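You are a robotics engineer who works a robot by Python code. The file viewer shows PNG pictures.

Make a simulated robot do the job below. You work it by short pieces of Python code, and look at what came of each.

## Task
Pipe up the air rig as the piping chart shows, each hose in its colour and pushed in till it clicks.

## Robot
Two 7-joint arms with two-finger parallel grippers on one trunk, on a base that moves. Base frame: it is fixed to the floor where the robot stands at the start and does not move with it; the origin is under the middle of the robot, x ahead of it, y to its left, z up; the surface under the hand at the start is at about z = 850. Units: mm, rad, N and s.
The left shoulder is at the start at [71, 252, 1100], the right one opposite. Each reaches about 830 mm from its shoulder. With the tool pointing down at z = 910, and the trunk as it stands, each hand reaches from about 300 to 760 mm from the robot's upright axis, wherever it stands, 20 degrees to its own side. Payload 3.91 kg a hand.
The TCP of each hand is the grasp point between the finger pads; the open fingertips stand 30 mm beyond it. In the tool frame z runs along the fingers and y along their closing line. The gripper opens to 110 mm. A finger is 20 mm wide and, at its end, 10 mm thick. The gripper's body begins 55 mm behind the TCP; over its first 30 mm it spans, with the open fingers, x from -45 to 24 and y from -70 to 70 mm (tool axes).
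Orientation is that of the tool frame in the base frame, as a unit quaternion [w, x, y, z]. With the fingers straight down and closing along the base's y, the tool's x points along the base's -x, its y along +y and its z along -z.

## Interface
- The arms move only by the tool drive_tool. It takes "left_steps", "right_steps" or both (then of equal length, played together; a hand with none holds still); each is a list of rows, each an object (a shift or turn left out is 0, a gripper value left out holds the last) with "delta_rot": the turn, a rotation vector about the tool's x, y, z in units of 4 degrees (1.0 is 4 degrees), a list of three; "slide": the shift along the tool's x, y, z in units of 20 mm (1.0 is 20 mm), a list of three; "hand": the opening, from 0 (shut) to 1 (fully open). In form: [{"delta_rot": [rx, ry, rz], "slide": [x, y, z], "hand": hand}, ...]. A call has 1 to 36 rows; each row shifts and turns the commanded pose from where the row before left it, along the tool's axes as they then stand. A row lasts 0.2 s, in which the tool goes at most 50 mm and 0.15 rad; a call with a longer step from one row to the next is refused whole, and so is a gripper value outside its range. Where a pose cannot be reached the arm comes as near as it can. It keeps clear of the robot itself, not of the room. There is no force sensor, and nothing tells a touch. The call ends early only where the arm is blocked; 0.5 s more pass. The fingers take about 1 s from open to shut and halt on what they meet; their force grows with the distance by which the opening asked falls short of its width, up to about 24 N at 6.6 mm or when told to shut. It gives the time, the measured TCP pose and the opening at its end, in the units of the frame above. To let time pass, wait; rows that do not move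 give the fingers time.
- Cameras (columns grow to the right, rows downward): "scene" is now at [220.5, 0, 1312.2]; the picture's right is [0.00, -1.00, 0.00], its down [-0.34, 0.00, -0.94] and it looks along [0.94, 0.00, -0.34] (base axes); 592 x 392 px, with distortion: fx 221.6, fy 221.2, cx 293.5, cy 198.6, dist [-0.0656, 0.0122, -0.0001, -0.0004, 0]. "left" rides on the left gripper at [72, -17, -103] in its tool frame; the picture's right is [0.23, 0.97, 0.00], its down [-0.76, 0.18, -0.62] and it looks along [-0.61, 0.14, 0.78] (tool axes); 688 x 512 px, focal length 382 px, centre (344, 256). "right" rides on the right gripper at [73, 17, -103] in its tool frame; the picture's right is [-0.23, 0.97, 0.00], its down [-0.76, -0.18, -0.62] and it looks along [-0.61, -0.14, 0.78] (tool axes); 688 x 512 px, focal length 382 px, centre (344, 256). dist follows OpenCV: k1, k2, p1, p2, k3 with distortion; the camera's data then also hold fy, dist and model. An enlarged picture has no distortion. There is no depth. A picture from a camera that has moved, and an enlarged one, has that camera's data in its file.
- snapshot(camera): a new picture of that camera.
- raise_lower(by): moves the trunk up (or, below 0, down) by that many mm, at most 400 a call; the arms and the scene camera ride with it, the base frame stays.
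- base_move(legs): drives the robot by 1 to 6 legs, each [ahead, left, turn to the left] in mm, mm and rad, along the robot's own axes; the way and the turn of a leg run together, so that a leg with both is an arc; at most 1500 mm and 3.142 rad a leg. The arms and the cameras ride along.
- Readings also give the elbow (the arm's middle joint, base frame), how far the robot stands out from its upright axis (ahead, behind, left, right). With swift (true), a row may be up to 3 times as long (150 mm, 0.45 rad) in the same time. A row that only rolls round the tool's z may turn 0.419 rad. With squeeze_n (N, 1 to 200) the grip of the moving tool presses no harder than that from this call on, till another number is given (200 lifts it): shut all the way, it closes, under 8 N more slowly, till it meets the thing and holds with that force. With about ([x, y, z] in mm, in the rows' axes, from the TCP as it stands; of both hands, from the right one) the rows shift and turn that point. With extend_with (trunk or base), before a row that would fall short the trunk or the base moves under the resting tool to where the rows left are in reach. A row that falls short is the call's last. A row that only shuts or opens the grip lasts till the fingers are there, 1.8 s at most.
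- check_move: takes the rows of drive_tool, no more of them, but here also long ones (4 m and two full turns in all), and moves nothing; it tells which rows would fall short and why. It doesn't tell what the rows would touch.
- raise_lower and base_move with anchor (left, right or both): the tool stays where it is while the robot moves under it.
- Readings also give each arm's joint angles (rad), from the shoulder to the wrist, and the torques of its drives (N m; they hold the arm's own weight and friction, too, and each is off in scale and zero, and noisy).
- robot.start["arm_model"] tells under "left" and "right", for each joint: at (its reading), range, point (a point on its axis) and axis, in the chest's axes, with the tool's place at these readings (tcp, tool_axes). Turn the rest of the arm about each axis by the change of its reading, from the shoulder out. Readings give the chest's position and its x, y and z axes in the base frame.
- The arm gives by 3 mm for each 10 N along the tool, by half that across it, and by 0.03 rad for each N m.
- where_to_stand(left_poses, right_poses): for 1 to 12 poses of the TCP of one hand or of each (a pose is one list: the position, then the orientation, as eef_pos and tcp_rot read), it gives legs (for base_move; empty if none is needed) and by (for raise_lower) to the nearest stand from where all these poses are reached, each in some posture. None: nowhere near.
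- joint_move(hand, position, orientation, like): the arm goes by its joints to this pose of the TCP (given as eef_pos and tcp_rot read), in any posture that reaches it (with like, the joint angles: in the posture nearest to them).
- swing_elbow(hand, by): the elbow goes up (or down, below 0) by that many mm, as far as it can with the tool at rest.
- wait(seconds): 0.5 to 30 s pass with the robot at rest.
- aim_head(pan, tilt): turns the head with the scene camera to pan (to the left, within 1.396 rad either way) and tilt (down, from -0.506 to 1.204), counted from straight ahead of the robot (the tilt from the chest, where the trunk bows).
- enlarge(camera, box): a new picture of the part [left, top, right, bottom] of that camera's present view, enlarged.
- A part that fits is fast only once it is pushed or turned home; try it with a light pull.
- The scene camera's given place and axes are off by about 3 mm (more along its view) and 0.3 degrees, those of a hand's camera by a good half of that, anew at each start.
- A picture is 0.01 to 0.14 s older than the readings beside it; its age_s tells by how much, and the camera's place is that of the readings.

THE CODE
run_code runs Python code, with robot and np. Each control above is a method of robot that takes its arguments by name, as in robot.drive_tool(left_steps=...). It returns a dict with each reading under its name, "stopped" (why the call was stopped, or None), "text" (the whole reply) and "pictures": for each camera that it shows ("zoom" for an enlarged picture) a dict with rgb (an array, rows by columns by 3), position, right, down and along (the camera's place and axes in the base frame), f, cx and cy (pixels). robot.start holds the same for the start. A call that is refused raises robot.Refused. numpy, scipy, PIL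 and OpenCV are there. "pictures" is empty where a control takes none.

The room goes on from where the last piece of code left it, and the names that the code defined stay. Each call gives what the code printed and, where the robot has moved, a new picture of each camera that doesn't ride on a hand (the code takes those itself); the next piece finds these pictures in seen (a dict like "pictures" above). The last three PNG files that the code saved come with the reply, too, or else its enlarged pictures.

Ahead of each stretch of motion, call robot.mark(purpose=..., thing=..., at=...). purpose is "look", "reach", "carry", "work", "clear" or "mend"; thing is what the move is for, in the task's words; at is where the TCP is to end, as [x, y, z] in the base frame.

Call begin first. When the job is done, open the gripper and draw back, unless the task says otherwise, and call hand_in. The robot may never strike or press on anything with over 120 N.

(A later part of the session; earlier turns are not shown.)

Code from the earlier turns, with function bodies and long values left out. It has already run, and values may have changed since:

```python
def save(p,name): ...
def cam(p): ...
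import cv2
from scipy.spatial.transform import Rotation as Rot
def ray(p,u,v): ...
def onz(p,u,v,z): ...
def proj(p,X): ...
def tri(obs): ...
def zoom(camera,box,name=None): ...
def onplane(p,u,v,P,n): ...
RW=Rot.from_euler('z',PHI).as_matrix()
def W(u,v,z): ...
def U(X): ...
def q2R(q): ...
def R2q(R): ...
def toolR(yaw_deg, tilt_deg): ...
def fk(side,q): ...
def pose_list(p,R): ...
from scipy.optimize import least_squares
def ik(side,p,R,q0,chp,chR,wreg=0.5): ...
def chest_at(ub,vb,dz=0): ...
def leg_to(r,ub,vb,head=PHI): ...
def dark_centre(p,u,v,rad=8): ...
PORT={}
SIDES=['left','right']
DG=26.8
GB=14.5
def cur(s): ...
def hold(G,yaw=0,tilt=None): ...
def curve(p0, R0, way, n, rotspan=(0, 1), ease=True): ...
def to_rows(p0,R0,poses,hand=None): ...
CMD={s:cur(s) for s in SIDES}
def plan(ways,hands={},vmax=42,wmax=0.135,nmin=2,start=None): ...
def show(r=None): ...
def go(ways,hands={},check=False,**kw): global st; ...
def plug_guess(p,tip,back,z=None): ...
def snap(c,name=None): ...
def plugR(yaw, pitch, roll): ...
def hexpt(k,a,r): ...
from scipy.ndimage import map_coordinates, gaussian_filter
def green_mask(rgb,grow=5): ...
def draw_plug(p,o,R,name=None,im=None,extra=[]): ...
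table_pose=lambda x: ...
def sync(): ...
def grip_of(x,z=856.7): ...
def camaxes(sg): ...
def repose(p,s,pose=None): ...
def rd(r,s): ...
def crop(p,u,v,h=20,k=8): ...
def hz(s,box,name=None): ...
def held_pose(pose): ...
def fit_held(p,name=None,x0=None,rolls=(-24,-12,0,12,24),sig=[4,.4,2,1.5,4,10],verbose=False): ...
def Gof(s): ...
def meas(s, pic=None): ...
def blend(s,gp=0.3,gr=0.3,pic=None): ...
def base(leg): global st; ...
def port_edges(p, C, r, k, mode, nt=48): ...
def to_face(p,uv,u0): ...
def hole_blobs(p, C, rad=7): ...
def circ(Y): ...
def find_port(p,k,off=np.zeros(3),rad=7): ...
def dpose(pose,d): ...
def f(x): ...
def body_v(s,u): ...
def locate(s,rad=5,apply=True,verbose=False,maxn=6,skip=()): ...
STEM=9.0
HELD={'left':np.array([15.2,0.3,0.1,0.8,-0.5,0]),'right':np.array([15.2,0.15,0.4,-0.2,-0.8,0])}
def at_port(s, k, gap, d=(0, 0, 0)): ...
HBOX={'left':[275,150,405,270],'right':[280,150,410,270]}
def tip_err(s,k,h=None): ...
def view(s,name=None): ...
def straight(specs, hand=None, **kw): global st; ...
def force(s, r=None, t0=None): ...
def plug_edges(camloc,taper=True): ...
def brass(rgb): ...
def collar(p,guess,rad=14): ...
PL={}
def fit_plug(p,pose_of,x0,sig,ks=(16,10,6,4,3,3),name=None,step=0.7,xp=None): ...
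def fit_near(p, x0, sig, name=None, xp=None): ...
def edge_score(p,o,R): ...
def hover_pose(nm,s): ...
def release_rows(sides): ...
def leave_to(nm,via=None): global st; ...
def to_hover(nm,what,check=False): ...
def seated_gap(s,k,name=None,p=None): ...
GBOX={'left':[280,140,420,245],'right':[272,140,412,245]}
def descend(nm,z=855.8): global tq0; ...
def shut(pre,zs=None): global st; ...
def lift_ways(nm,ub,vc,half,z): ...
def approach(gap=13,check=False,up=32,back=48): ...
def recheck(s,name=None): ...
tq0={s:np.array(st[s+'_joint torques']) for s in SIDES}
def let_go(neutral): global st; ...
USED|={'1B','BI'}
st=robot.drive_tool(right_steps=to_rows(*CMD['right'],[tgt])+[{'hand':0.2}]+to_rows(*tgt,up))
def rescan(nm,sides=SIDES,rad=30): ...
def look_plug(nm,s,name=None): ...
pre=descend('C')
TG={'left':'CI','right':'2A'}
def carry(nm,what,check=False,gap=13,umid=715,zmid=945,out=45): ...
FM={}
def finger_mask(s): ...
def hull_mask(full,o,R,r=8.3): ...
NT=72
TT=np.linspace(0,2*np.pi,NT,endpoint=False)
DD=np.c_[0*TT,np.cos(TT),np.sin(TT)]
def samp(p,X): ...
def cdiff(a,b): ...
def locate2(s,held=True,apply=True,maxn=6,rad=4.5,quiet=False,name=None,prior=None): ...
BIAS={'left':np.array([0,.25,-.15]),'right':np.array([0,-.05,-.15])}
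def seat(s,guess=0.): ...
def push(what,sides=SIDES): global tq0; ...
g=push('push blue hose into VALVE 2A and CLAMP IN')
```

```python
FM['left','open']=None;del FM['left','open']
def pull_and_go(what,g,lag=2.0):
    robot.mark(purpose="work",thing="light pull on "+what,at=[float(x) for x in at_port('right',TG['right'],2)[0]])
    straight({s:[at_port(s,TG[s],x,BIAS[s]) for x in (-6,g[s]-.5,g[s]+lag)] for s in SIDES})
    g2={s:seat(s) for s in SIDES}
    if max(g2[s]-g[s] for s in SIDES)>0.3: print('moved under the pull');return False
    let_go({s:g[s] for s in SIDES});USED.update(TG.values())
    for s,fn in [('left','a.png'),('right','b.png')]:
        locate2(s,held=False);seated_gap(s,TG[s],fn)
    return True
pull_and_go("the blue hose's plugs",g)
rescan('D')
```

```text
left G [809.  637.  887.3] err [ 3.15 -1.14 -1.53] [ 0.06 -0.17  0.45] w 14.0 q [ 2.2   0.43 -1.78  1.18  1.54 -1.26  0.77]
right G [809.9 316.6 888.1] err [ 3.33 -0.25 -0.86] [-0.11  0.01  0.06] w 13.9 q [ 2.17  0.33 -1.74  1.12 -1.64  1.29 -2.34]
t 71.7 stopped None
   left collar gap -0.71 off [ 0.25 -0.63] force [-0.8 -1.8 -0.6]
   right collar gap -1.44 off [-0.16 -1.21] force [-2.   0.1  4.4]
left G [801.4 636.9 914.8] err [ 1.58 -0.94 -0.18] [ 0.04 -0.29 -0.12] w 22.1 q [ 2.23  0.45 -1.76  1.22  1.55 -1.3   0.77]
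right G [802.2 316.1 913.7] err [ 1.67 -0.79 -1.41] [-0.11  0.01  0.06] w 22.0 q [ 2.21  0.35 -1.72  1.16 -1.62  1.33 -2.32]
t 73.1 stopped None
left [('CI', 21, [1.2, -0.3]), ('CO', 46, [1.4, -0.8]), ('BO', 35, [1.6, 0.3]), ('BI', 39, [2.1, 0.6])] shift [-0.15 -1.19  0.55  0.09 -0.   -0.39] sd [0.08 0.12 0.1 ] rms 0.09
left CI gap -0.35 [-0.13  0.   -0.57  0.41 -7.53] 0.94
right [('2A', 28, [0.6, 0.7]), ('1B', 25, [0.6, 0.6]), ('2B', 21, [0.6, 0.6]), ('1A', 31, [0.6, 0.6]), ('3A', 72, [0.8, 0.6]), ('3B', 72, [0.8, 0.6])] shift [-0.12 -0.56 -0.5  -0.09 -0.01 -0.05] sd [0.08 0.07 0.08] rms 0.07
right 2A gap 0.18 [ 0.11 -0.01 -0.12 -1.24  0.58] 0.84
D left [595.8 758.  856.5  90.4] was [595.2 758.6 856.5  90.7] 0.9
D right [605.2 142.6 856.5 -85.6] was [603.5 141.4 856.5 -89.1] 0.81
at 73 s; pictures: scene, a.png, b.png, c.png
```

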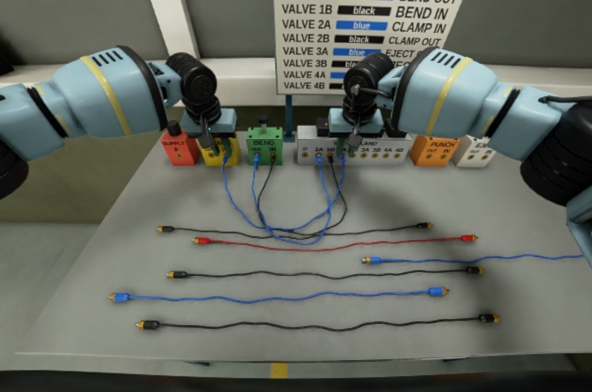

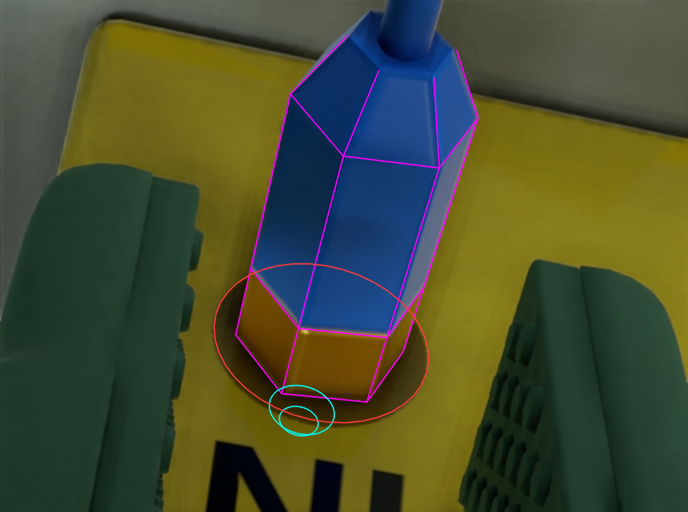

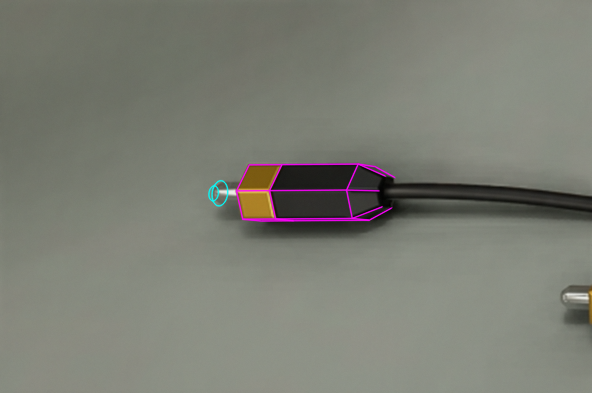

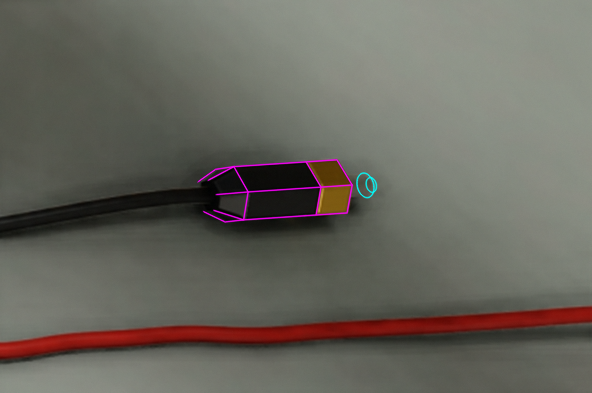

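```python
to_hover('D','second black hose, both plugs')
for s_,fn in [('left','a.png'),('right','b.png')]:
    print(blend(s_,.45,.2));look_plug('D',s_,fn)
```

```text
left G [595.8 742.8 911.5] err [-0.06 -0.66  0.51] [ 0.01 -0.12  0.59] w 22.1 q [ 2.41  0.85 -1.9   1.95  1.61 -1.65  2.66]
right G [605.8 154.4 910.3] err [ 1.72 -2.84 -0.69] [0.46 0.14 0.61] w 22.0 q [ 2.36  0.88 -1.84  1.93 -1.58  1.66 -0.64]
t 76.8 stopped None
(array([ 0.4, -1.5,  0.3]), array([-0.06, -0.11,  0.6 ]))
D left [596.48 754.83 856.5   90.25   0.    -3.88] was [595.8 758.  856.5  90.4] 0.94
(array([ 1.5, -2. , -0.1]), array([0.4 , 0.11, 0.65]))
D right [607.77 135.5  856.5  -86.33   0.     0.98] was [605.2 142.6 856.5 -85.6] 0.99
at 77 s; pictures: scene, a.png, b.png
```

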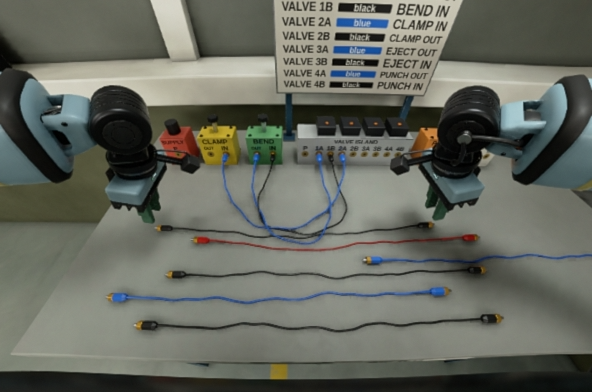

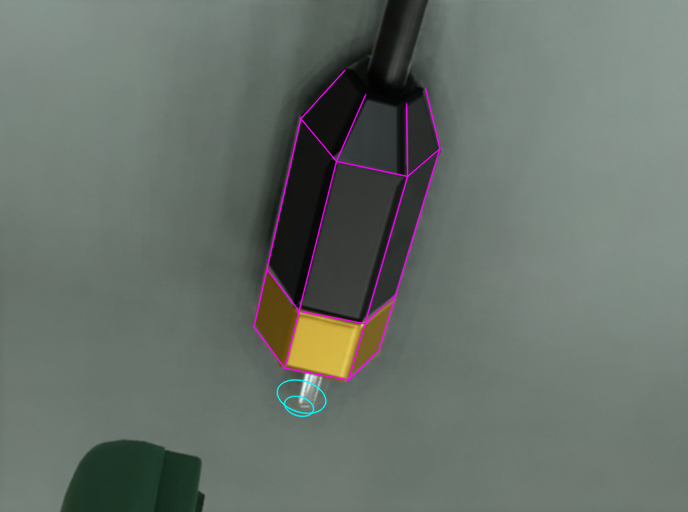

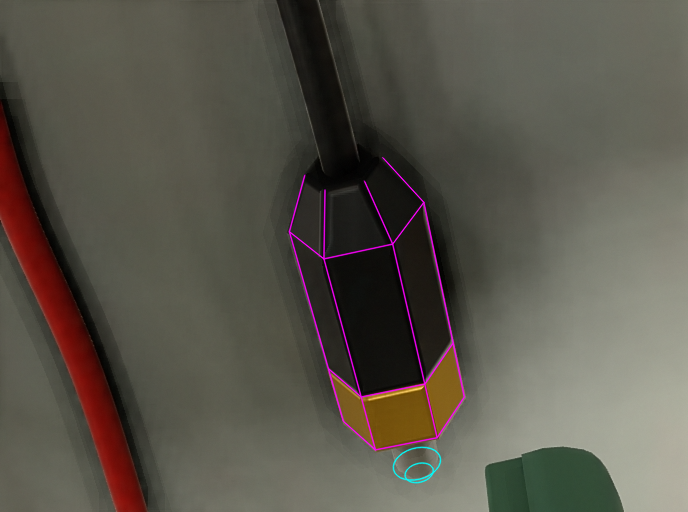

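```python
pre=descend('D',856.0)
```

```text
left G [595.5 740.2 854.7] err [-0.97 -0.17 -1.29] [-0.02  0.12  0.22] w 22.1 q [ 2.29  0.83 -1.94  1.95  1.5  -1.55  2.68]
right G [608.6 149.7 856.9] err [ 1.77 -0.48  0.91] [0.38 0.07 0.25] w 22.0 q [ 2.26  0.87 -1.9   1.91 -1.68  1.56 -0.61]
t 78.1 stopped None
left plug in grip frame [16.27 -1.22 -0.42  0.9  -0.03  0.53] 0.72 reading z 855.2 force [ 0.1 -0.3 -1.2]
right plug in grip frame [13.1  -1.38  1.52  0.45 -0.15 -0.83] 0.97 reading z 856.8 force [0.  0.2 0.5]
at 78 s; pictures: scene, a.png, b.png
```

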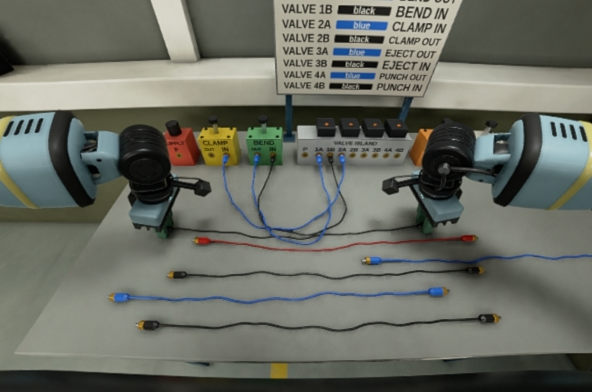

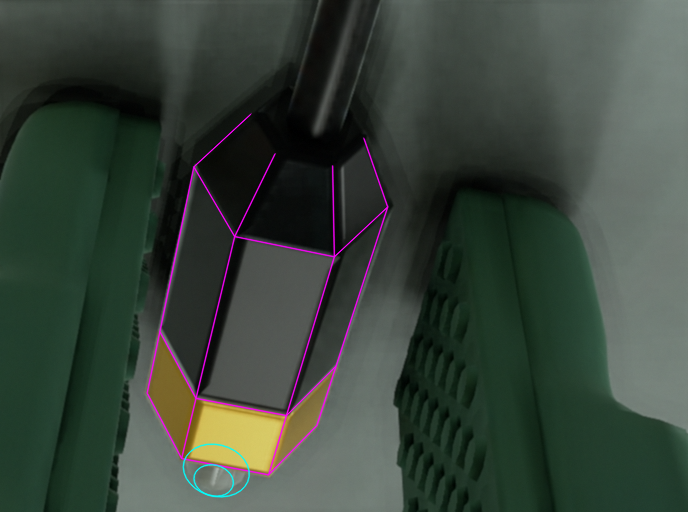

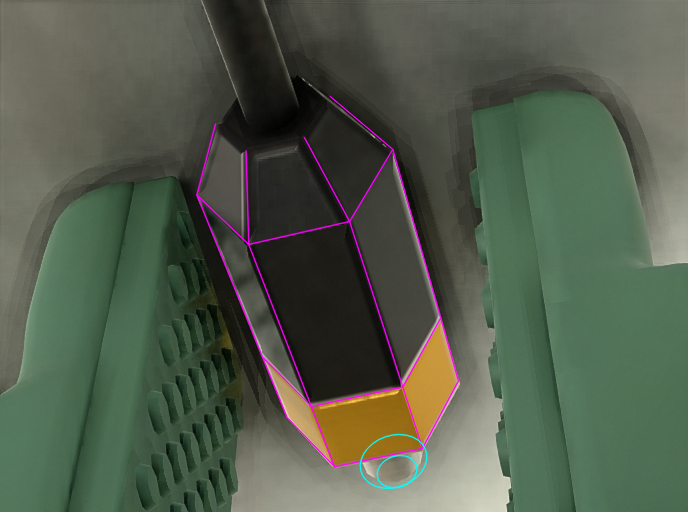

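```python
shut(pre,{'left':0.9,'right':0.8})
TG={'left':'CO','right':'2B'}
carry('D','black hose to VALVE 2B and CLAMP OUT',umid=700)
def prealign():
    for s_,fn in [('left','a.png'),('right','b.png')]:
        m=meas(s_);print('reading',U(m[0]-CMD[s_][0]).round(1));locate2(s_);x,_=recheck(s_,fn);print(tip_err(s_,TG[s_]))
prealign()
```

```text
left G [595.4 740.2 854.7] err [-1.06 -0.2  -1.29] [0.07 0.05 0.21] w 14.1 q [ 2.29  0.83 -1.94  1.95  1.5  -1.55  2.68]
right G [608.3 149.7 856.6] err [ 1.49 -0.25  0.61] [-0.04  0.09  0.31] w 13.9 q [ 2.26  0.87 -1.9   1.91 -1.68  1.57 -0.61]
t 78.6 stopped None
left held [14.72  0.04  0.9   0.37 -0.03 -1.66] 0.96 free z 1.1
right held [14.08 -0.08  0.8   0.09 -0.35 -3.27] 0.98 free z 0.6
left G [795.7 683.  887.6] err [ 1.08  1.01 -1.18] [ 0.03 -0.17  0.19] w 14.1 q [ 2.2   0.55 -1.79  1.27  1.54 -1.25  0.74]
right G [795.8 285.8 890.5] err [0.44 1.04 1.64] [-0.07 -0.31  0.25] w 13.9 q [ 2.19  0.44 -1.76  1.24 -1.64  1.27 -2.31]
t 82.5 stopped None
reading [ 1.   0.8 -1.6]
left [('CO', 26, [-1.1, 1.8]), ('CI', 34, [-1.3, 1.9]), ('SUP', 53, [-1.1, 1.7])] shift [ 0.11  1.25 -1.94  0.06 -0.   -0.02] sd [0.14 0.08 0.1 ] rms 0.08
left held now [14.57  0.1   0.9   0.42 -0.39 -1.59] 1.0 change [-0.16  0.06 -0.    0.05 -0.36  0.07]
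(array([-3.89,  1.24, -1.94]), array([-0.02,  0.  ]))
reading [0.5 0.9 1.4]
right [('2B', 25, [-0.9, -0.7]), ('1B', 24, [-0.8, -0.7]), ('3B', 72, [-0.8, -1.0]), ('1A', 33, [-0.6, -0.5]), ('4A', 72, [-0.8, -1.1]), ('4B', 71, [-0.8, -1.2])] shift [ 0.13  0.83  0.69 -0.21 -0.01 -0.06] sd [0.06 0.05 0.05] rms 0.07
right held now [14.02 -0.11  0.8  -0.17 -0.54 -1.44] 0.93 change [-0.06 -0.03 -0.   -0.26 -0.19  1.83]
(array([-3.87,  0.81,  0.7 ]), array([-0.06,  0.01]))
at 83 s; pictures: scene, a.png, b.png
```

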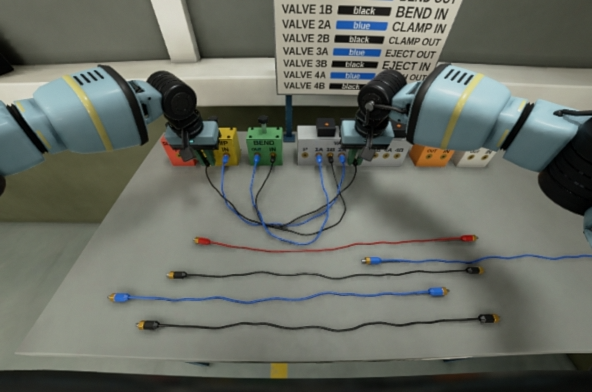

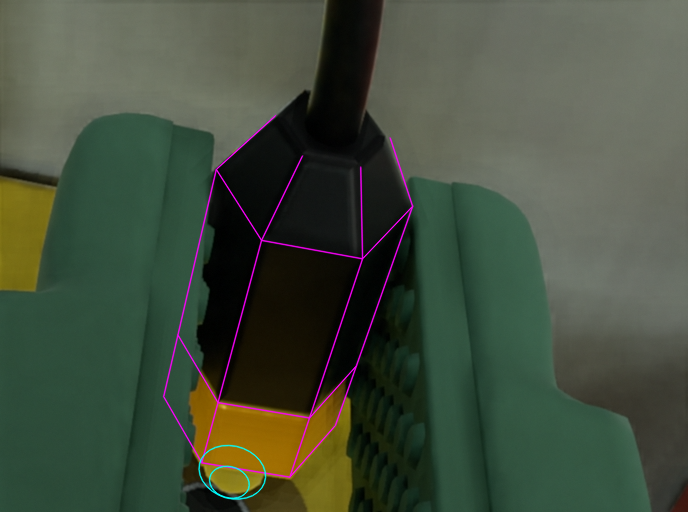

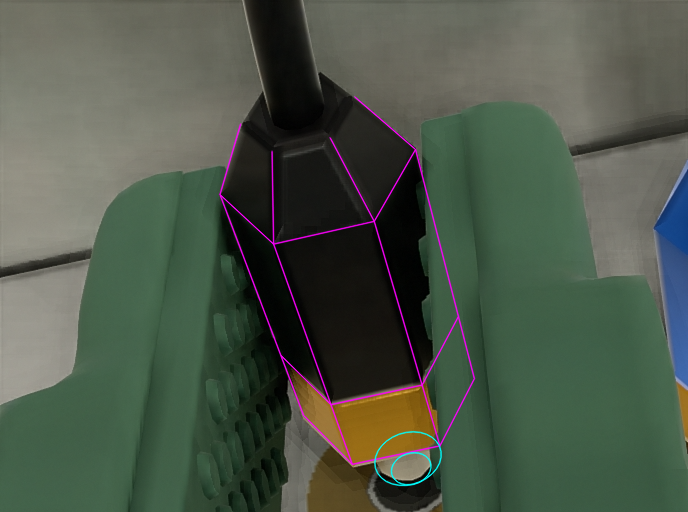

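```python
BIAS={'left':np.array([0,.1,0]),'right':np.array([0,-.05,0])}
g=push('push black hose into VALVE 2B and CLAMP OUT')
```

```text
left G [809.1 681.5 888.4] err [-8.47 -0.68 -0.28] [0.23 1.02 0.11] w 14.1 q [ 2.18  0.49 -1.77  1.13  1.57 -1.27  0.65]
right G [809.9 284.3 888.7] err [-8.33 -0.69  0.04] [0.41 1.03 0.55] w 13.9 q [ 2.16  0.38 -1.74  1.09 -1.6   1.29 -2.42]
t 85.1 stopped None
   left collar gap -0.26 off [0.11 0.31] force [18.3 -0.8  2.8]
   right collar gap -0.79 off [ 0.03 -0.59] force [18.2  0.1  3.4]
left held now [14.34  0.11  0.9   0.47 -0.21 -0.25] 0.93 change [-0.38  0.07 -0.    0.1  -0.18  1.42]
right held now [13.99 -0.23  0.8  -0.34 -0.58 -3.  ] 0.97 change [-0.09 -0.15 -0.   -0.43 -0.23  0.27]
at 85 s; pictures: scene, a.png, b.png
```

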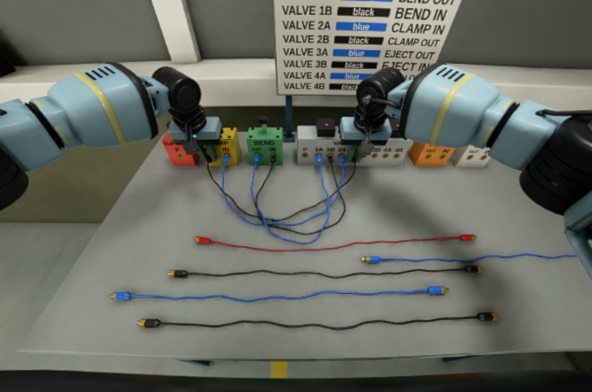

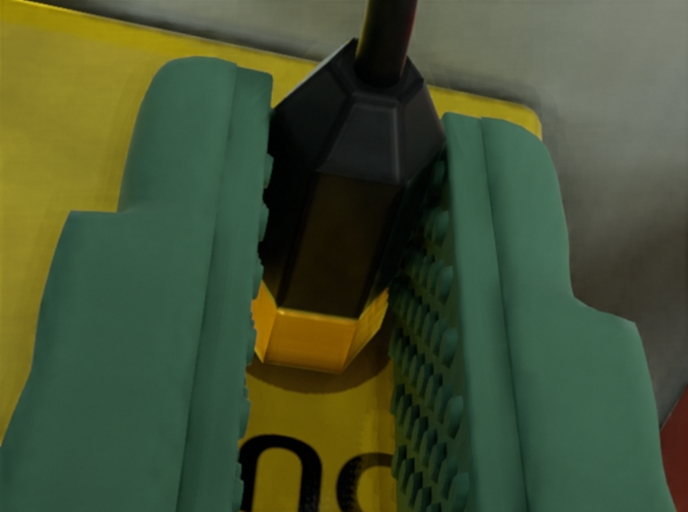

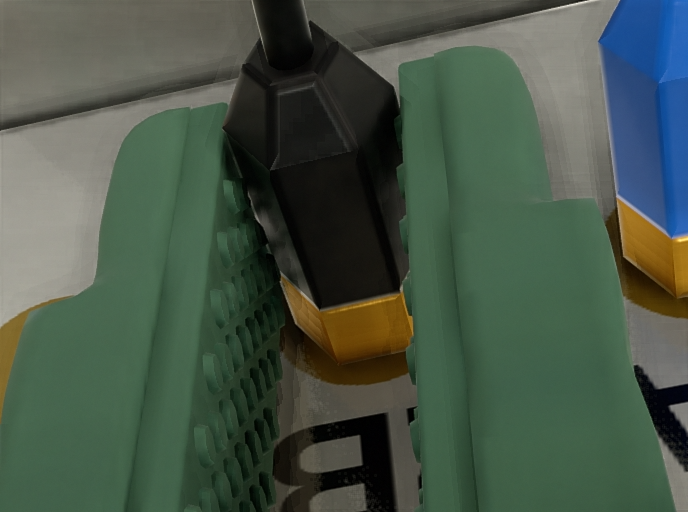

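```python
ok=pull_and_go("the black hose's plugs",g,lag=3.0)
if ok:
    rescan('E');to_hover('E','',check=True)
```

```text
left G [808.9 683.1 888.2] err [ 3.96  1.07 -0.68] [-0.07 -0.29  0.17] w 14.1 q [ 2.19  0.52 -1.77  1.21  1.53 -1.25  0.7 ]
right G [810.7 285.  888.6] err [ 4.63 -0.1  -0.26] [ 0.56 -0.11  0.56] w 13.9 q [ 2.17  0.41 -1.74  1.16 -1.62  1.27 -2.37]
t 85.9 stopped None
   left collar gap -0.23 off [0.13 0.12] force [-5.7  1.   2.3]
   right collar gap -0.73 off [ 0.02 -0.69] force [-2.5 -1.6  1.4]
left G [800.4 681.7 916.3] err [ 0.66 -0.33  1.52] [0.08 0.3  0.19] w 22.0 q [ 2.24  0.53 -1.78  1.23  1.57 -1.3   0.7 ]
right G [804.4 285.1 914.5] err [ 3.24  0.03 -0.36] [ 0.35 -0.25  0.53] w 21.7 q [ 2.21  0.42 -1.73  1.2  -1.61  1.31 -2.36]
t 87.5 stopped None
left [('CO', 21, [-0.9, 0.4]), ('SUP', 72, [-2.4, 0.4]), ('BO', 38, [0.9, 0.5])] shift [-1.99  0.85  1.55 -0.02 -0.01 -0.06] sd [0.05 0.14 0.06] rms 0.07
left CO gap -0.06 [ 0.06 -0.   -0.51 -0.59 -3.59] 0.82
right [('2B', 28, [-0.0, 0.5]), ('2A', 27, [0.1, 0.5]), ('3A', 22, [-0.0, 0.4]), ('1B', 40, [-0.2, 0.4]), ('3B', 72, [-0.0, 0.5]), ('1A', 39, [-0.3, 0.3])] shift [-0.16 -0.17 -0.3   0.23 -0.01  0.21] sd [0.05 0.09 0.05] rms 0.08
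right 2B gap 0.23 [ 0.14 -0.01  0.14 -0.79 -0.22] 0.59
E left [568.6 665.3 856.5  79.9] was [567.6 666.  856.5  86.5] 0.98
E right [569.9  52.  856.5 -88. ] was [569.8  51.3 856.5 -87.8] 0.96
17 rows: every row is in reach
at 87 s; pictures: scene, a.png, b.png, c.png
```

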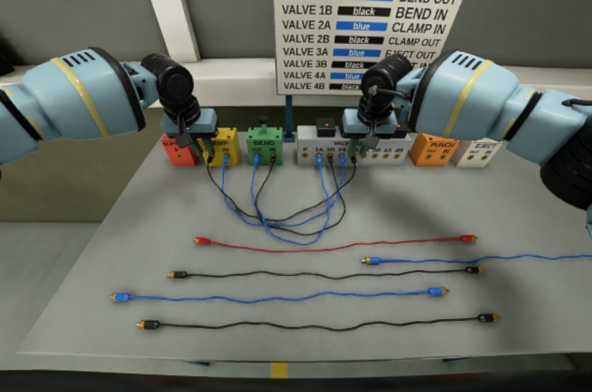

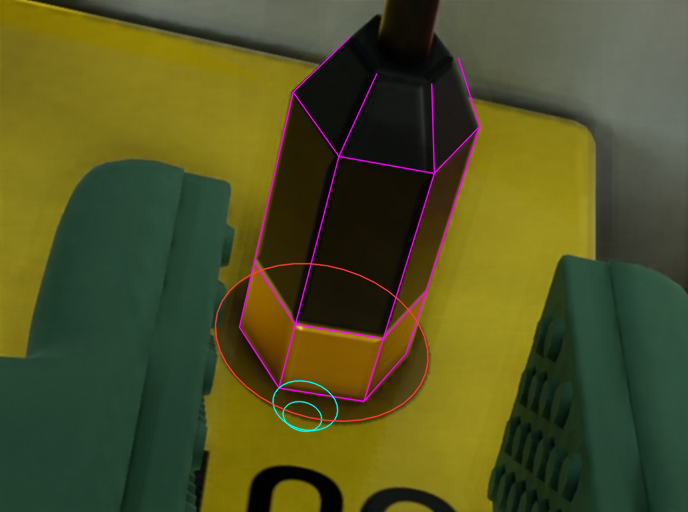

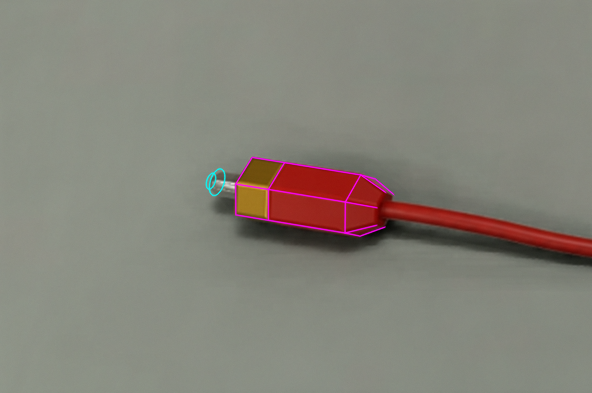

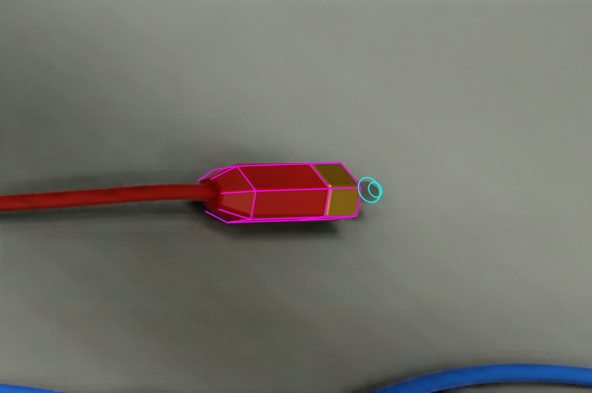

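```python
to_hover('E','red hose, both plugs')
for s_,fn in [('left','a.png'),('right','b.png')]:
    print(blend(s_,.45,.2));look_plug('E',s_,fn)
```

```text
left G [567.7 645.9 909.8] err [ 1.69 -5.25 -1.19] [ 0.15 -0.16  0.86] w 22.0 q [ 2.39  0.63 -1.86  2.04  1.64 -1.61  2.77]
right G [572.6  64.6 912.1] err [ 3.06 -2.03  1.11] [ 0.31 -0.27  0.09] w 21.7 q [ 2.39  1.16 -1.87  2.02 -1.66  1.68 -0.76]
t 91.5 stopped None
(array([ 1.4, -4.7, -1. ]), array([ 0.13, -0.16,  0.8 ]))
E left [568.79 662.95 856.5   80.36  -0.02  12.17] was [568.6 665.3 856.5  79.9] 0.91
(array([ 2.6, -1.3,  0.8]), array([ 0.28, -0.31,  0.14]))
E right [571.29  43.84 856.5  -89.72  -0.    -8.74] was [569.9  52.  856.5 -88. ] 0.97
at 91 s; pictures: scene, a.png, b.png
```

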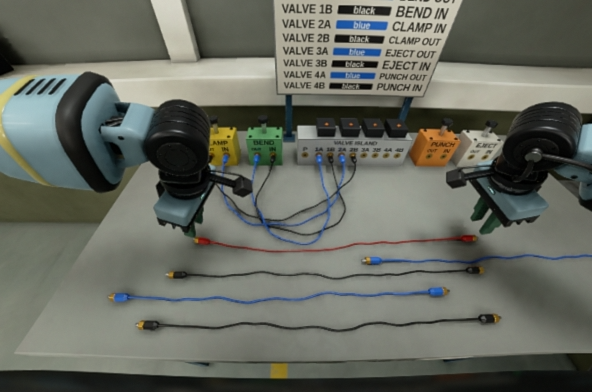

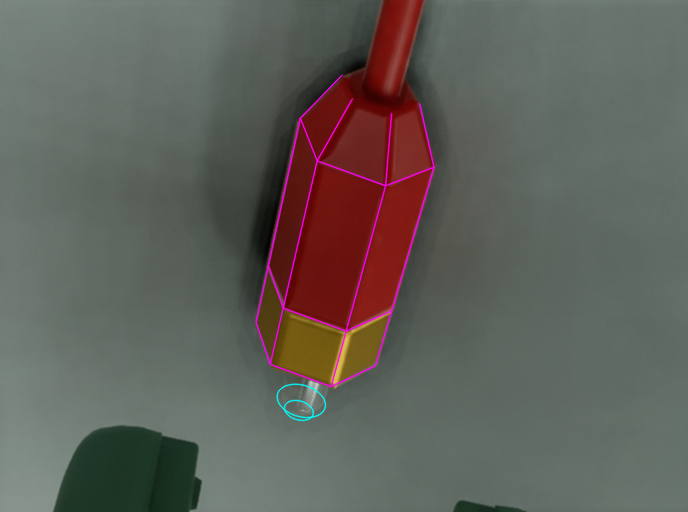

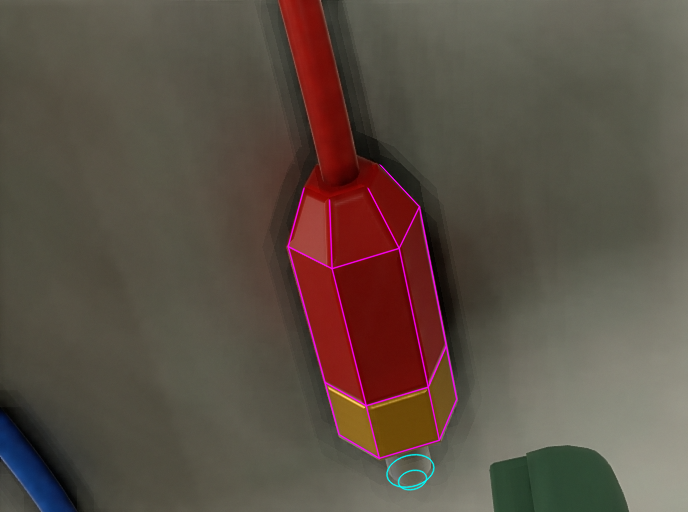

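```python
def descend(nm,z=856.0):
    global tq0
    tq0={s:np.array(st[s+'_joint torques']) for s in SIDES}
    go({s:[hold(grip_of(PL[nm,s],z),PL[nm,s][3])] for s in SIDES},vmax=20)
    out={}
    for s,fn in [('left','a.png'),('right','b.png')]:
        p=hz(s,GBOX[s]);x,q_,n_=fit_near(p,[GB,0,0.9,0,0,PL[nm,s][5]],[5,5,3,3,.2,4],fn);m=meas(s,p)
        print(s,'plug in grip frame',x.round(2),q_,'reading z',U(m[0]+m[1][:,2]*DG)[2].round(1),'force',force(s));out[s]=x
    return out
pre=descend('E')
```

```text
left G [566.6 648.3 856.8] err [ 0.22 -0.38  0.81] [-0.01  0.02  0.12] w 22.0 q [ 2.31  0.61 -1.94  2.03  1.54 -1.52  2.8 ]
right G [571.   57.3 856.8] err [-0.26 -1.09  0.81] [0.15 0.06 0.17] w 21.5 q [ 2.3   1.15 -1.94  2.   -1.74  1.57 -0.73]
t 92.8 stopped None
left plug in grip frame [16.01 -0.58 -0.85  0.68 -0.05 10.43] 0.78 reading z 856.5 force [-0.2 -0.1  1. ]
right plug in grip frame [12.88  1.07  1.43 -0.34 -0.11 -9.  ] 0.85 reading z 856.6 force [ 0.8  0.  -3. ]
at 93 s; pictures: scene, a.png, b.png
```

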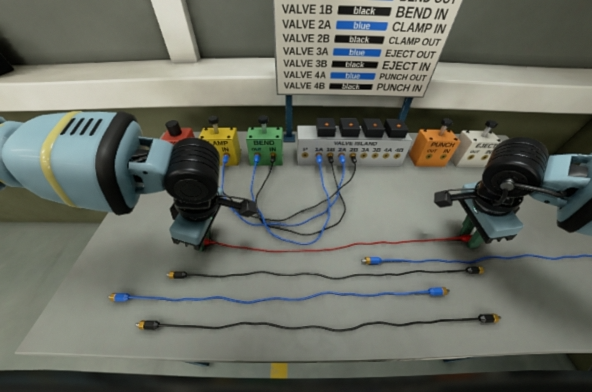

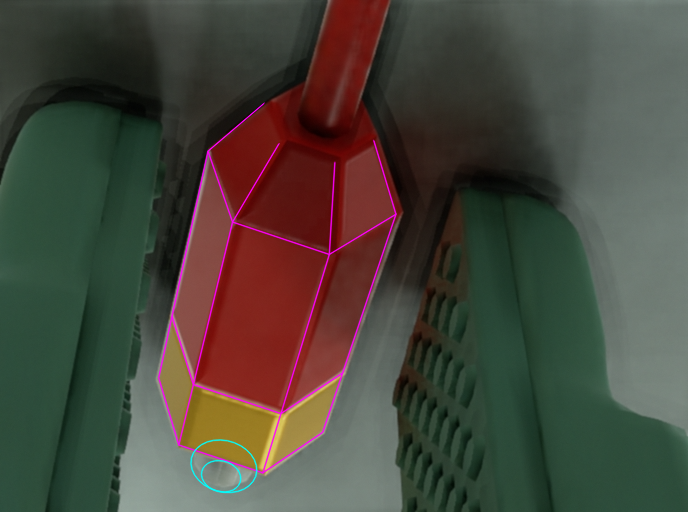

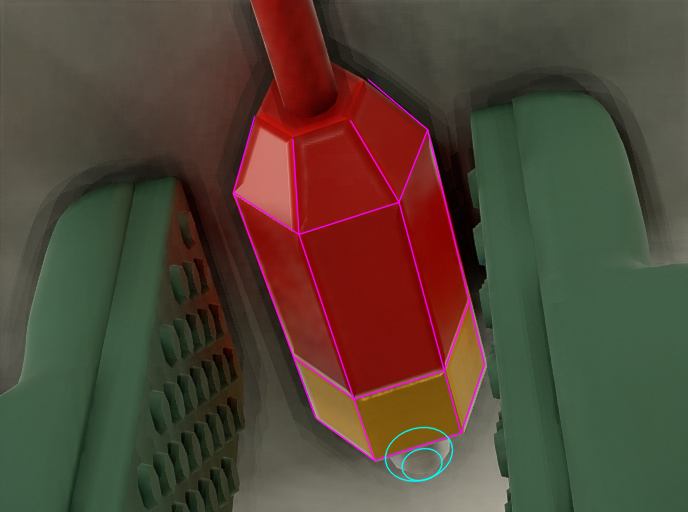

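```python
shut(pre,{'left':0.3,'right':1.2})
TG={'left':'SUP','right':'P'}
def carry_high(nm,what,check=False,gap=13,ztop=1030,utop=640):
    ways={}
    for s,sg in [('left',1),('right',-1)]:
        G0=Gof(s);y0=PL[nm,s][3];pv=PORT[TG[s]][1];f=0.08
        w1=np.array([G0[0]+3,G0[1]+f*(pv-G0[1]),G0[2]+38]);top=np.array([utop,G0[1]+.75*(pv-G0[1]),ztop])
        ways[s]=[hold(w1,y0*.87),hold(top,y0*.2),at_port(s,TG[s],48,(0,0,42)),at_port(s,TG[s],gap+8,(0,0,3)),at_port(s,TG[s],gap)]
    if not check: robot.mark(purpose="carry",thing=what,at=[float(x) for x in ways['right'][-1][0]])
    go(ways,check=check)
carry_high('E','',check=True)
```

```text
left G [566.5 648.3 856.8] err [ 0.09 -0.31  0.81] [-0.09 -0.06  0.11] w 14.2 q [ 2.31  0.61 -1.94  2.04  1.54 -1.52  2.8 ]
right G [570.9  57.5 856.8] err [-0.34 -0.8   0.81] [-0.01  0.04  0.17] w 14.1 q [ 2.3   1.16 -1.94  2.   -1.74  1.57 -0.73]
t 93.3 stopped None
left held [14.46  0.    0.3   0.19 -0.5  10.53] 0.93 free z 0.6
right held [13.21 -0.3   1.2  -0.65 -0.15 -6.03] 0.89 free z 1.1
21 rows: every row is in reach
at 93 s; pictures: scene, a.png, b.png
```

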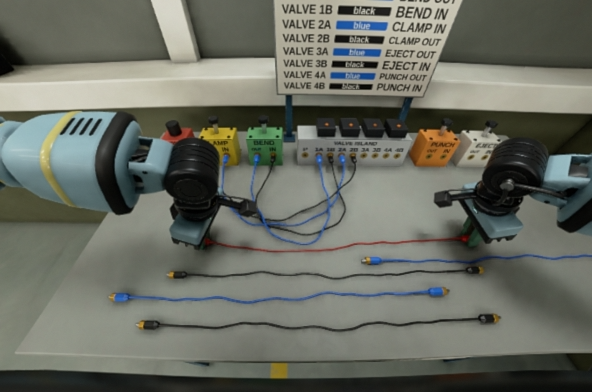

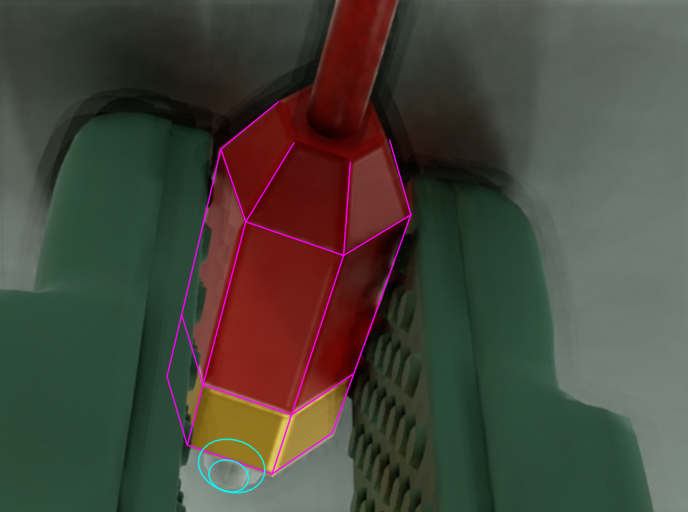

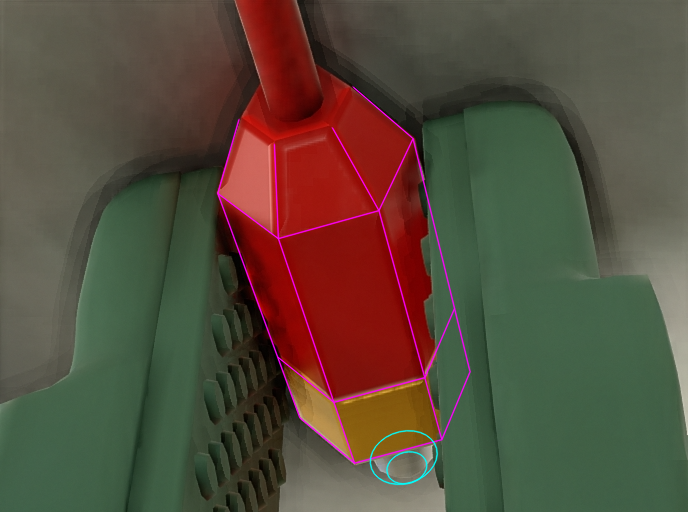

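```python
carry_high('E','red hose to SUPPLY P and ISLAND P')
prealign()
save(snap('left'),'c.png')
```

```text
left G [794.3 775.  890.2] err [-0.53 -0.2   0.9 ] [-0.14  0.06  0.68] w 14.2 q [ 2.22  0.72 -1.79  1.26  1.56 -1.24  0.57]
right G [795.6 419.2 887.4] err [-0.38  0.39 -1.03] [-0.01  0.2   0.1 ] w 14.1 q [ 2.17  0.1  -1.72  1.   -1.64  1.33 -2.24]
t 98.0 stopped None
reading [-0.5 -0.2  0.1]
left [('SUP', 26, [-0.8, 0.4]), ('CO', 16, [-0.7, -0.2])] shift [-0.34  0.7  -0.13 -0.24 -0.    0.14] sd [0.34 0.17 0.26] rms 0.04
left held now [14.49 -0.01  0.3   0.54 -0.46 10.34] 0.88 change [ 0.03 -0.02 -0.    0.35  0.04 -0.19]
(array([-4.34,  0.76, -0.13]), array([ 0.14, -0.  ]))
reading [-1.   0.  -0.4]
right [('P', 26, [0.9, 2.1]), ('1B', 43, [1.6, 2.1]), ('BI', 39, [0.1, 1.9]), ('2A', 43, [2.2, 2.2]), ('BO', 17, [-0.3, 1.8]), ('2B', 43, [2.6, 2.2])] shift [-1.47 -0.62 -0.95 -0.03  0.   -0.14] sd [0.04 0.06 0.04] rms 0.08
right held now [13.13 -0.15  1.2  -0.59 -0.39 -5.02] 0.96 change [-0.08  0.15 -0.    0.05 -0.24  1.01]
(array([-5.47, -0.67, -0.95]), array([-0.14, -0.  ]))
at 98 s; pictures: scene, a.png, b.png, c.png
```

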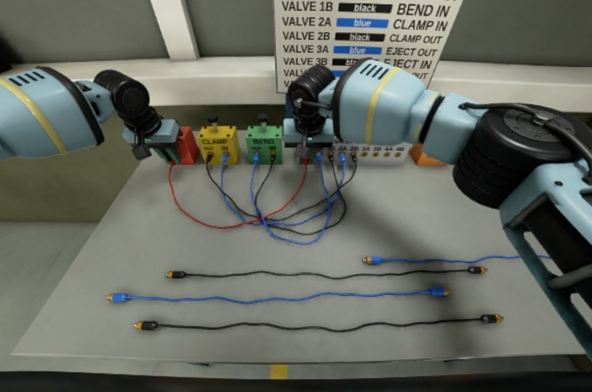

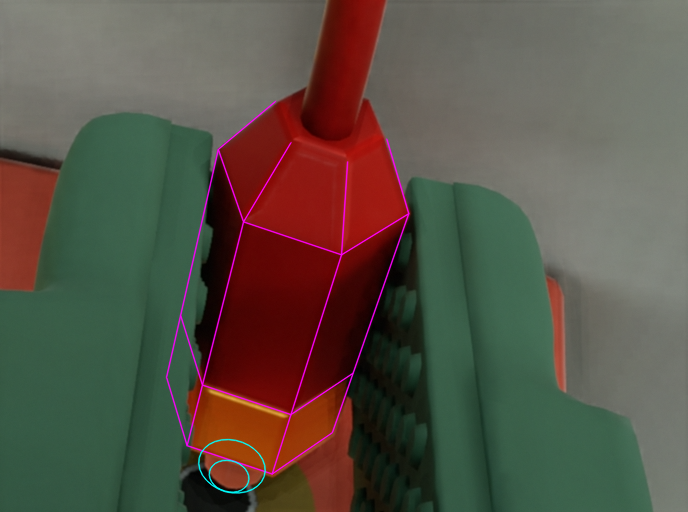

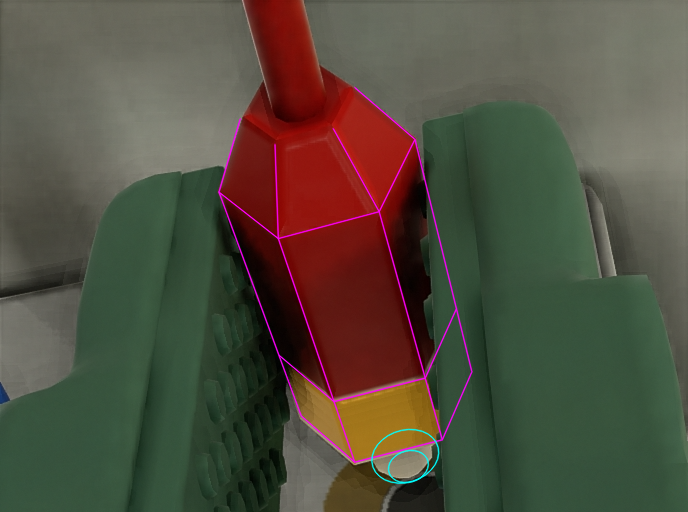

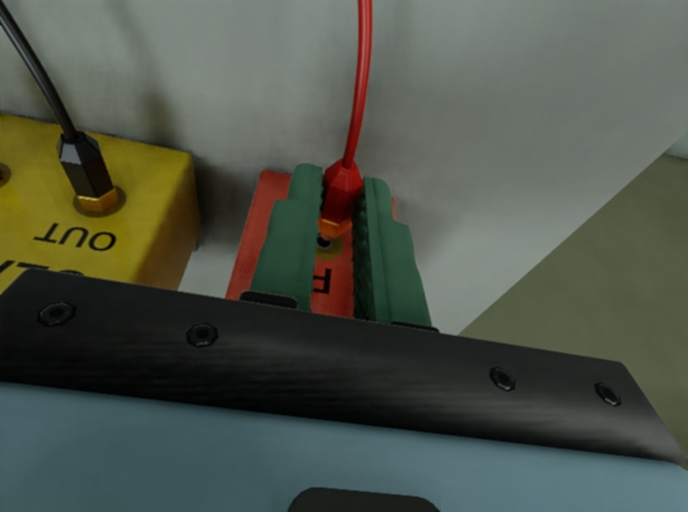

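```python
g=push('push red hose into SUPPLY P and ISLAND P')
```

```text
left G [808.1 776.  888.2] err [-9.55  0.65 -0.9 ] [0.08 1.48 0.15] w 14.2 q [ 2.19  0.64 -1.78  1.11  1.6  -1.25  0.48]
right G [810.6 419.8 889. ] err [-8.5   1.13  0.67] [-0.27  0.98  0.31] w 14.1 q [ 2.14  0.02 -1.71  0.8  -1.62  1.34 -2.36]
t 100.2 stopped None
   left collar gap -1.41 off [-0.67 -1.31] force [22.8 -0.6 -0.2]
   right collar gap -0.64 off [-0.29  0.01] force [16.   4.8  4.2]
left held now [14.42  0.13  0.3   0.56 -0.27 11.07] 0.88 change [-0.04  0.12  0.    0.37  0.23  0.54]
right held now [12.98 -0.24  1.2  -0.71 -0.73 -5.81] 0.8 change [-0.24  0.05 -0.   -0.06 -0.58  0.22]
at 100 s; pictures: scene, a.png, b.png
```

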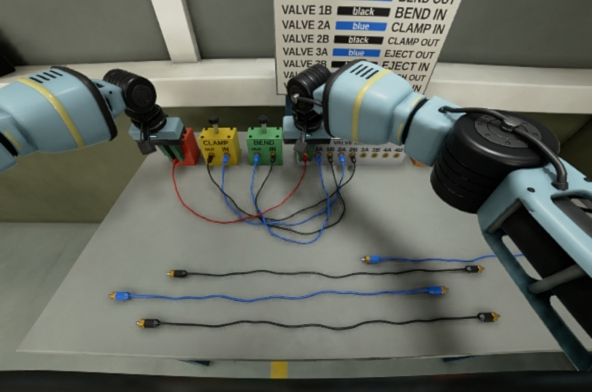

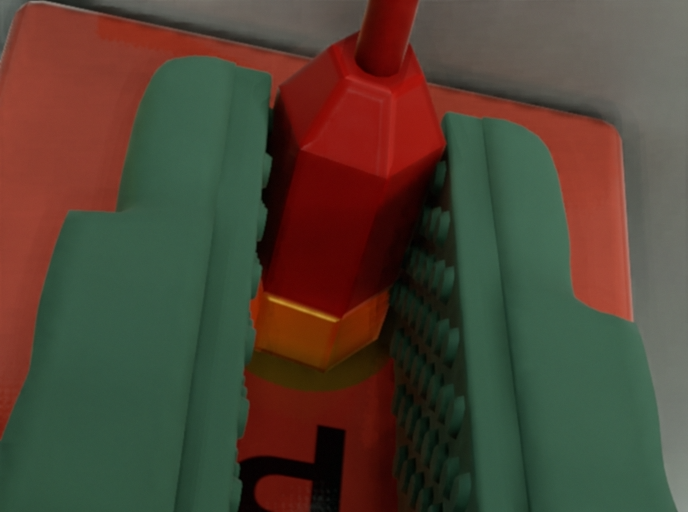

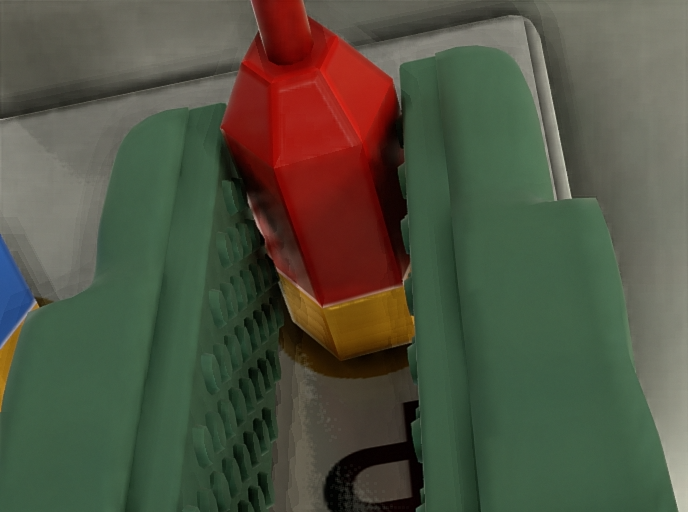

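```python
def pull_and_go(what,g,lag=3.0,neutral=None):
    n=neutral or g
    robot.mark(purpose="work",thing="light pull on "+what,at=[float(x) for x in at_port('right',TG['right'],2)[0]])
    straight({s:[at_port(s,TG[s],x,BIAS[s]) for x in (-6,n[s]-.5,n[s]+lag)] for s in SIDES})
    g2={s:seat(s) for s in SIDES}
    if max(g2[s]-g[s] for s in SIDES)>0.3:
        print('moved under the pull?');[hz(s,HBOX[s],fn) for s,fn in [('left','a.png'),('right','b.png')]];return False
    let_go(n);USED.update(TG.values())
    for s,fn in [('left','a.png'),('right','b.png')]:
        locate2(s,held=False);seated_gap(s,TG[s],fn)
    return True
ok=pull_and_go("the red hose's plugs",g,neutral={'left':-.6,'right':-.6})
```

```text
left G [809.4 776.2 889. ] err [ 3.8   0.89 -0.3 ] [ 0.09 -0.27  0.12] w 14.2 q [ 2.2   0.68 -1.78  1.19  1.56 -1.23  0.52]
right G [811.1 418.1 889. ] err [ 4.22 -0.79  0.47] [ 0.04 -0.37  0.34] w 14.1 q [ 2.15  0.06 -1.71  0.9  -1.64  1.31 -2.3 ]
t 101.6 stopped None
   left collar gap -0.05 off [ 0.07 -0.55] force [-7.8 -0.3  1.9]
   right collar gap -0.67 off [-0.21 -0.28] force [-6.   0.7  1.4]
moved under the pull?
at 102 s; pictures: scene, a.png, b.png
```

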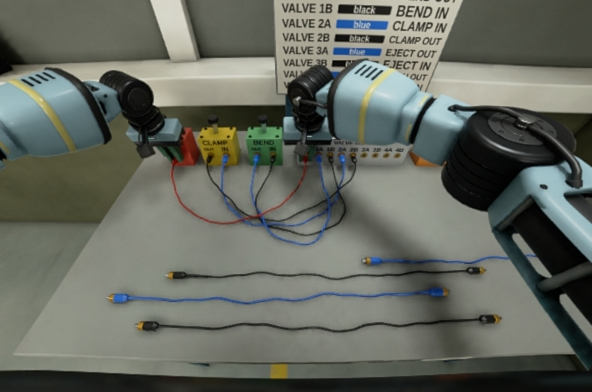

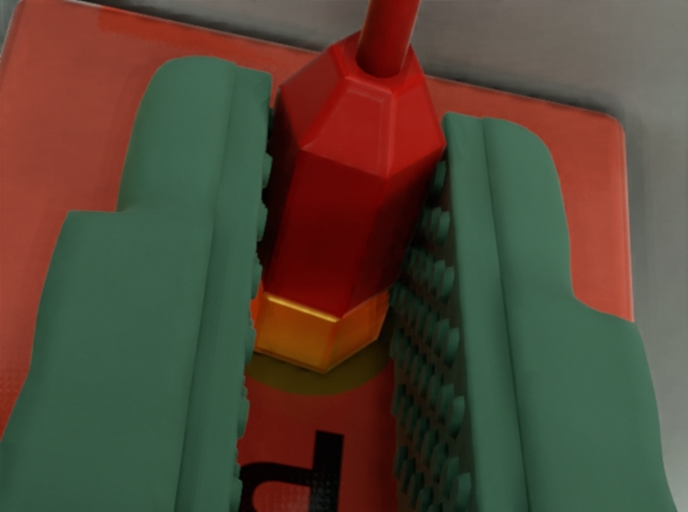

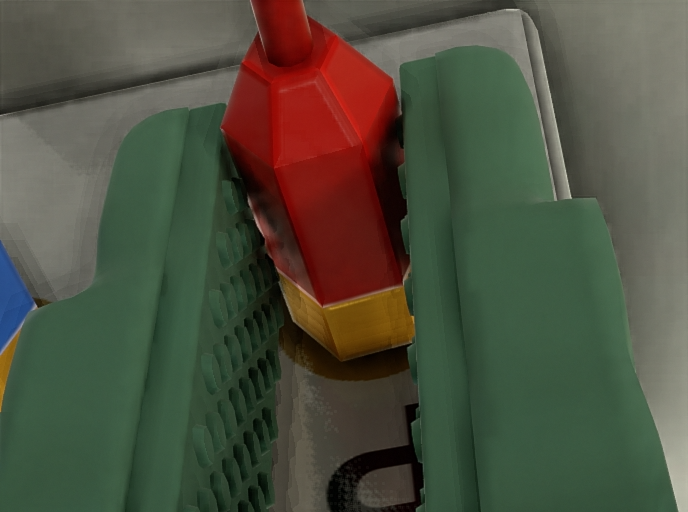

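```python
robot.mark(purpose="work",thing="press the red plug in SUPPLY P home",at=[float(x) for x in at_port('left','SUP',0)[0]])
straight({'left':[at_port('left','SUP',x,BIAS['left']) for x in (-2,-6,-9)],'right':[at_port('right','P',-.6,BIAS['right'])]})
seat('left');hz('left',HBOX['left'],'c.png')
let_go({'left':-1.,'right':-.8});USED.update(TG.values())
for s,fn in [('left','a.png'),('right','b.png')]:
    locate2(s,held=False);seated_gap(s,TG[s],fn)
```

```text
left G [808.7 775.2 888.8] err [-7.55 -0.03 -0.3 ] [-0.09  1.23  0.01] w 14.2 q [ 2.19  0.65 -1.78  1.13  1.59 -1.25  0.49]
right G [811.  418.1 889. ] err [ 1.22 -0.79  0.47] [ 0.03 -0.25  0.33] w 14.1 q [ 2.14  0.05 -1.71  0.87 -1.64  1.32 -2.31]
t 102.6 stopped None
   left collar gap -1.2 off [-0.53 -1.08] force [18.7  1.3 -1.5]
left G [800.5 774.8 915.6] err [-0.34 -0.43  0.3 ] [ 0.05 -0.05  0.23] w 22.2 q [ 2.26  0.7  -1.79  1.23  1.59 -1.27  0.54]
right G [801.7 421.2 913.7] err [-0.17  2.29 -0.73] [-0.01  0.08  0.22] w 22.0 q [ 2.19  0.07 -1.7   0.93 -1.62  1.36 -2.28]
t 104.0 stopped None
left [('SUP', 24, [-1.4, 1.3]), ('CO', 37, [0.1, 1.4]), ('CI', 26, [0.8, 1.5])] shift [-2.14  1.23  0.72  0.01 -0.   -0.05] sd [0.28 0.12 0.27] rms 0.06
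left SUP gap 0.36 [ 0.06 -0.01  0.03 -0.88  8.78] 0.64
right [('P', 32, [-2.3, 1.1]), ('1B', 31, [-1.7, 1.0]), ('BI', 39, [-3.2, 1.3]), ('2A', 30, [-1.3, 0.9]), ('BO', 43, [-3.9, 1.3]), ('2B', 25, [-1.0, 0.8])] shift [-1.39  2.58  0.26 -0.03 -0.    0.06] sd [0.04 0.07 0.04] rms 0.07
right P gap -0.27 [-0.13 -0.01 -0.09 -0.09 -3.54] 0.78
at 104 s; pictures: scene, c.png, a.png, b.png
```

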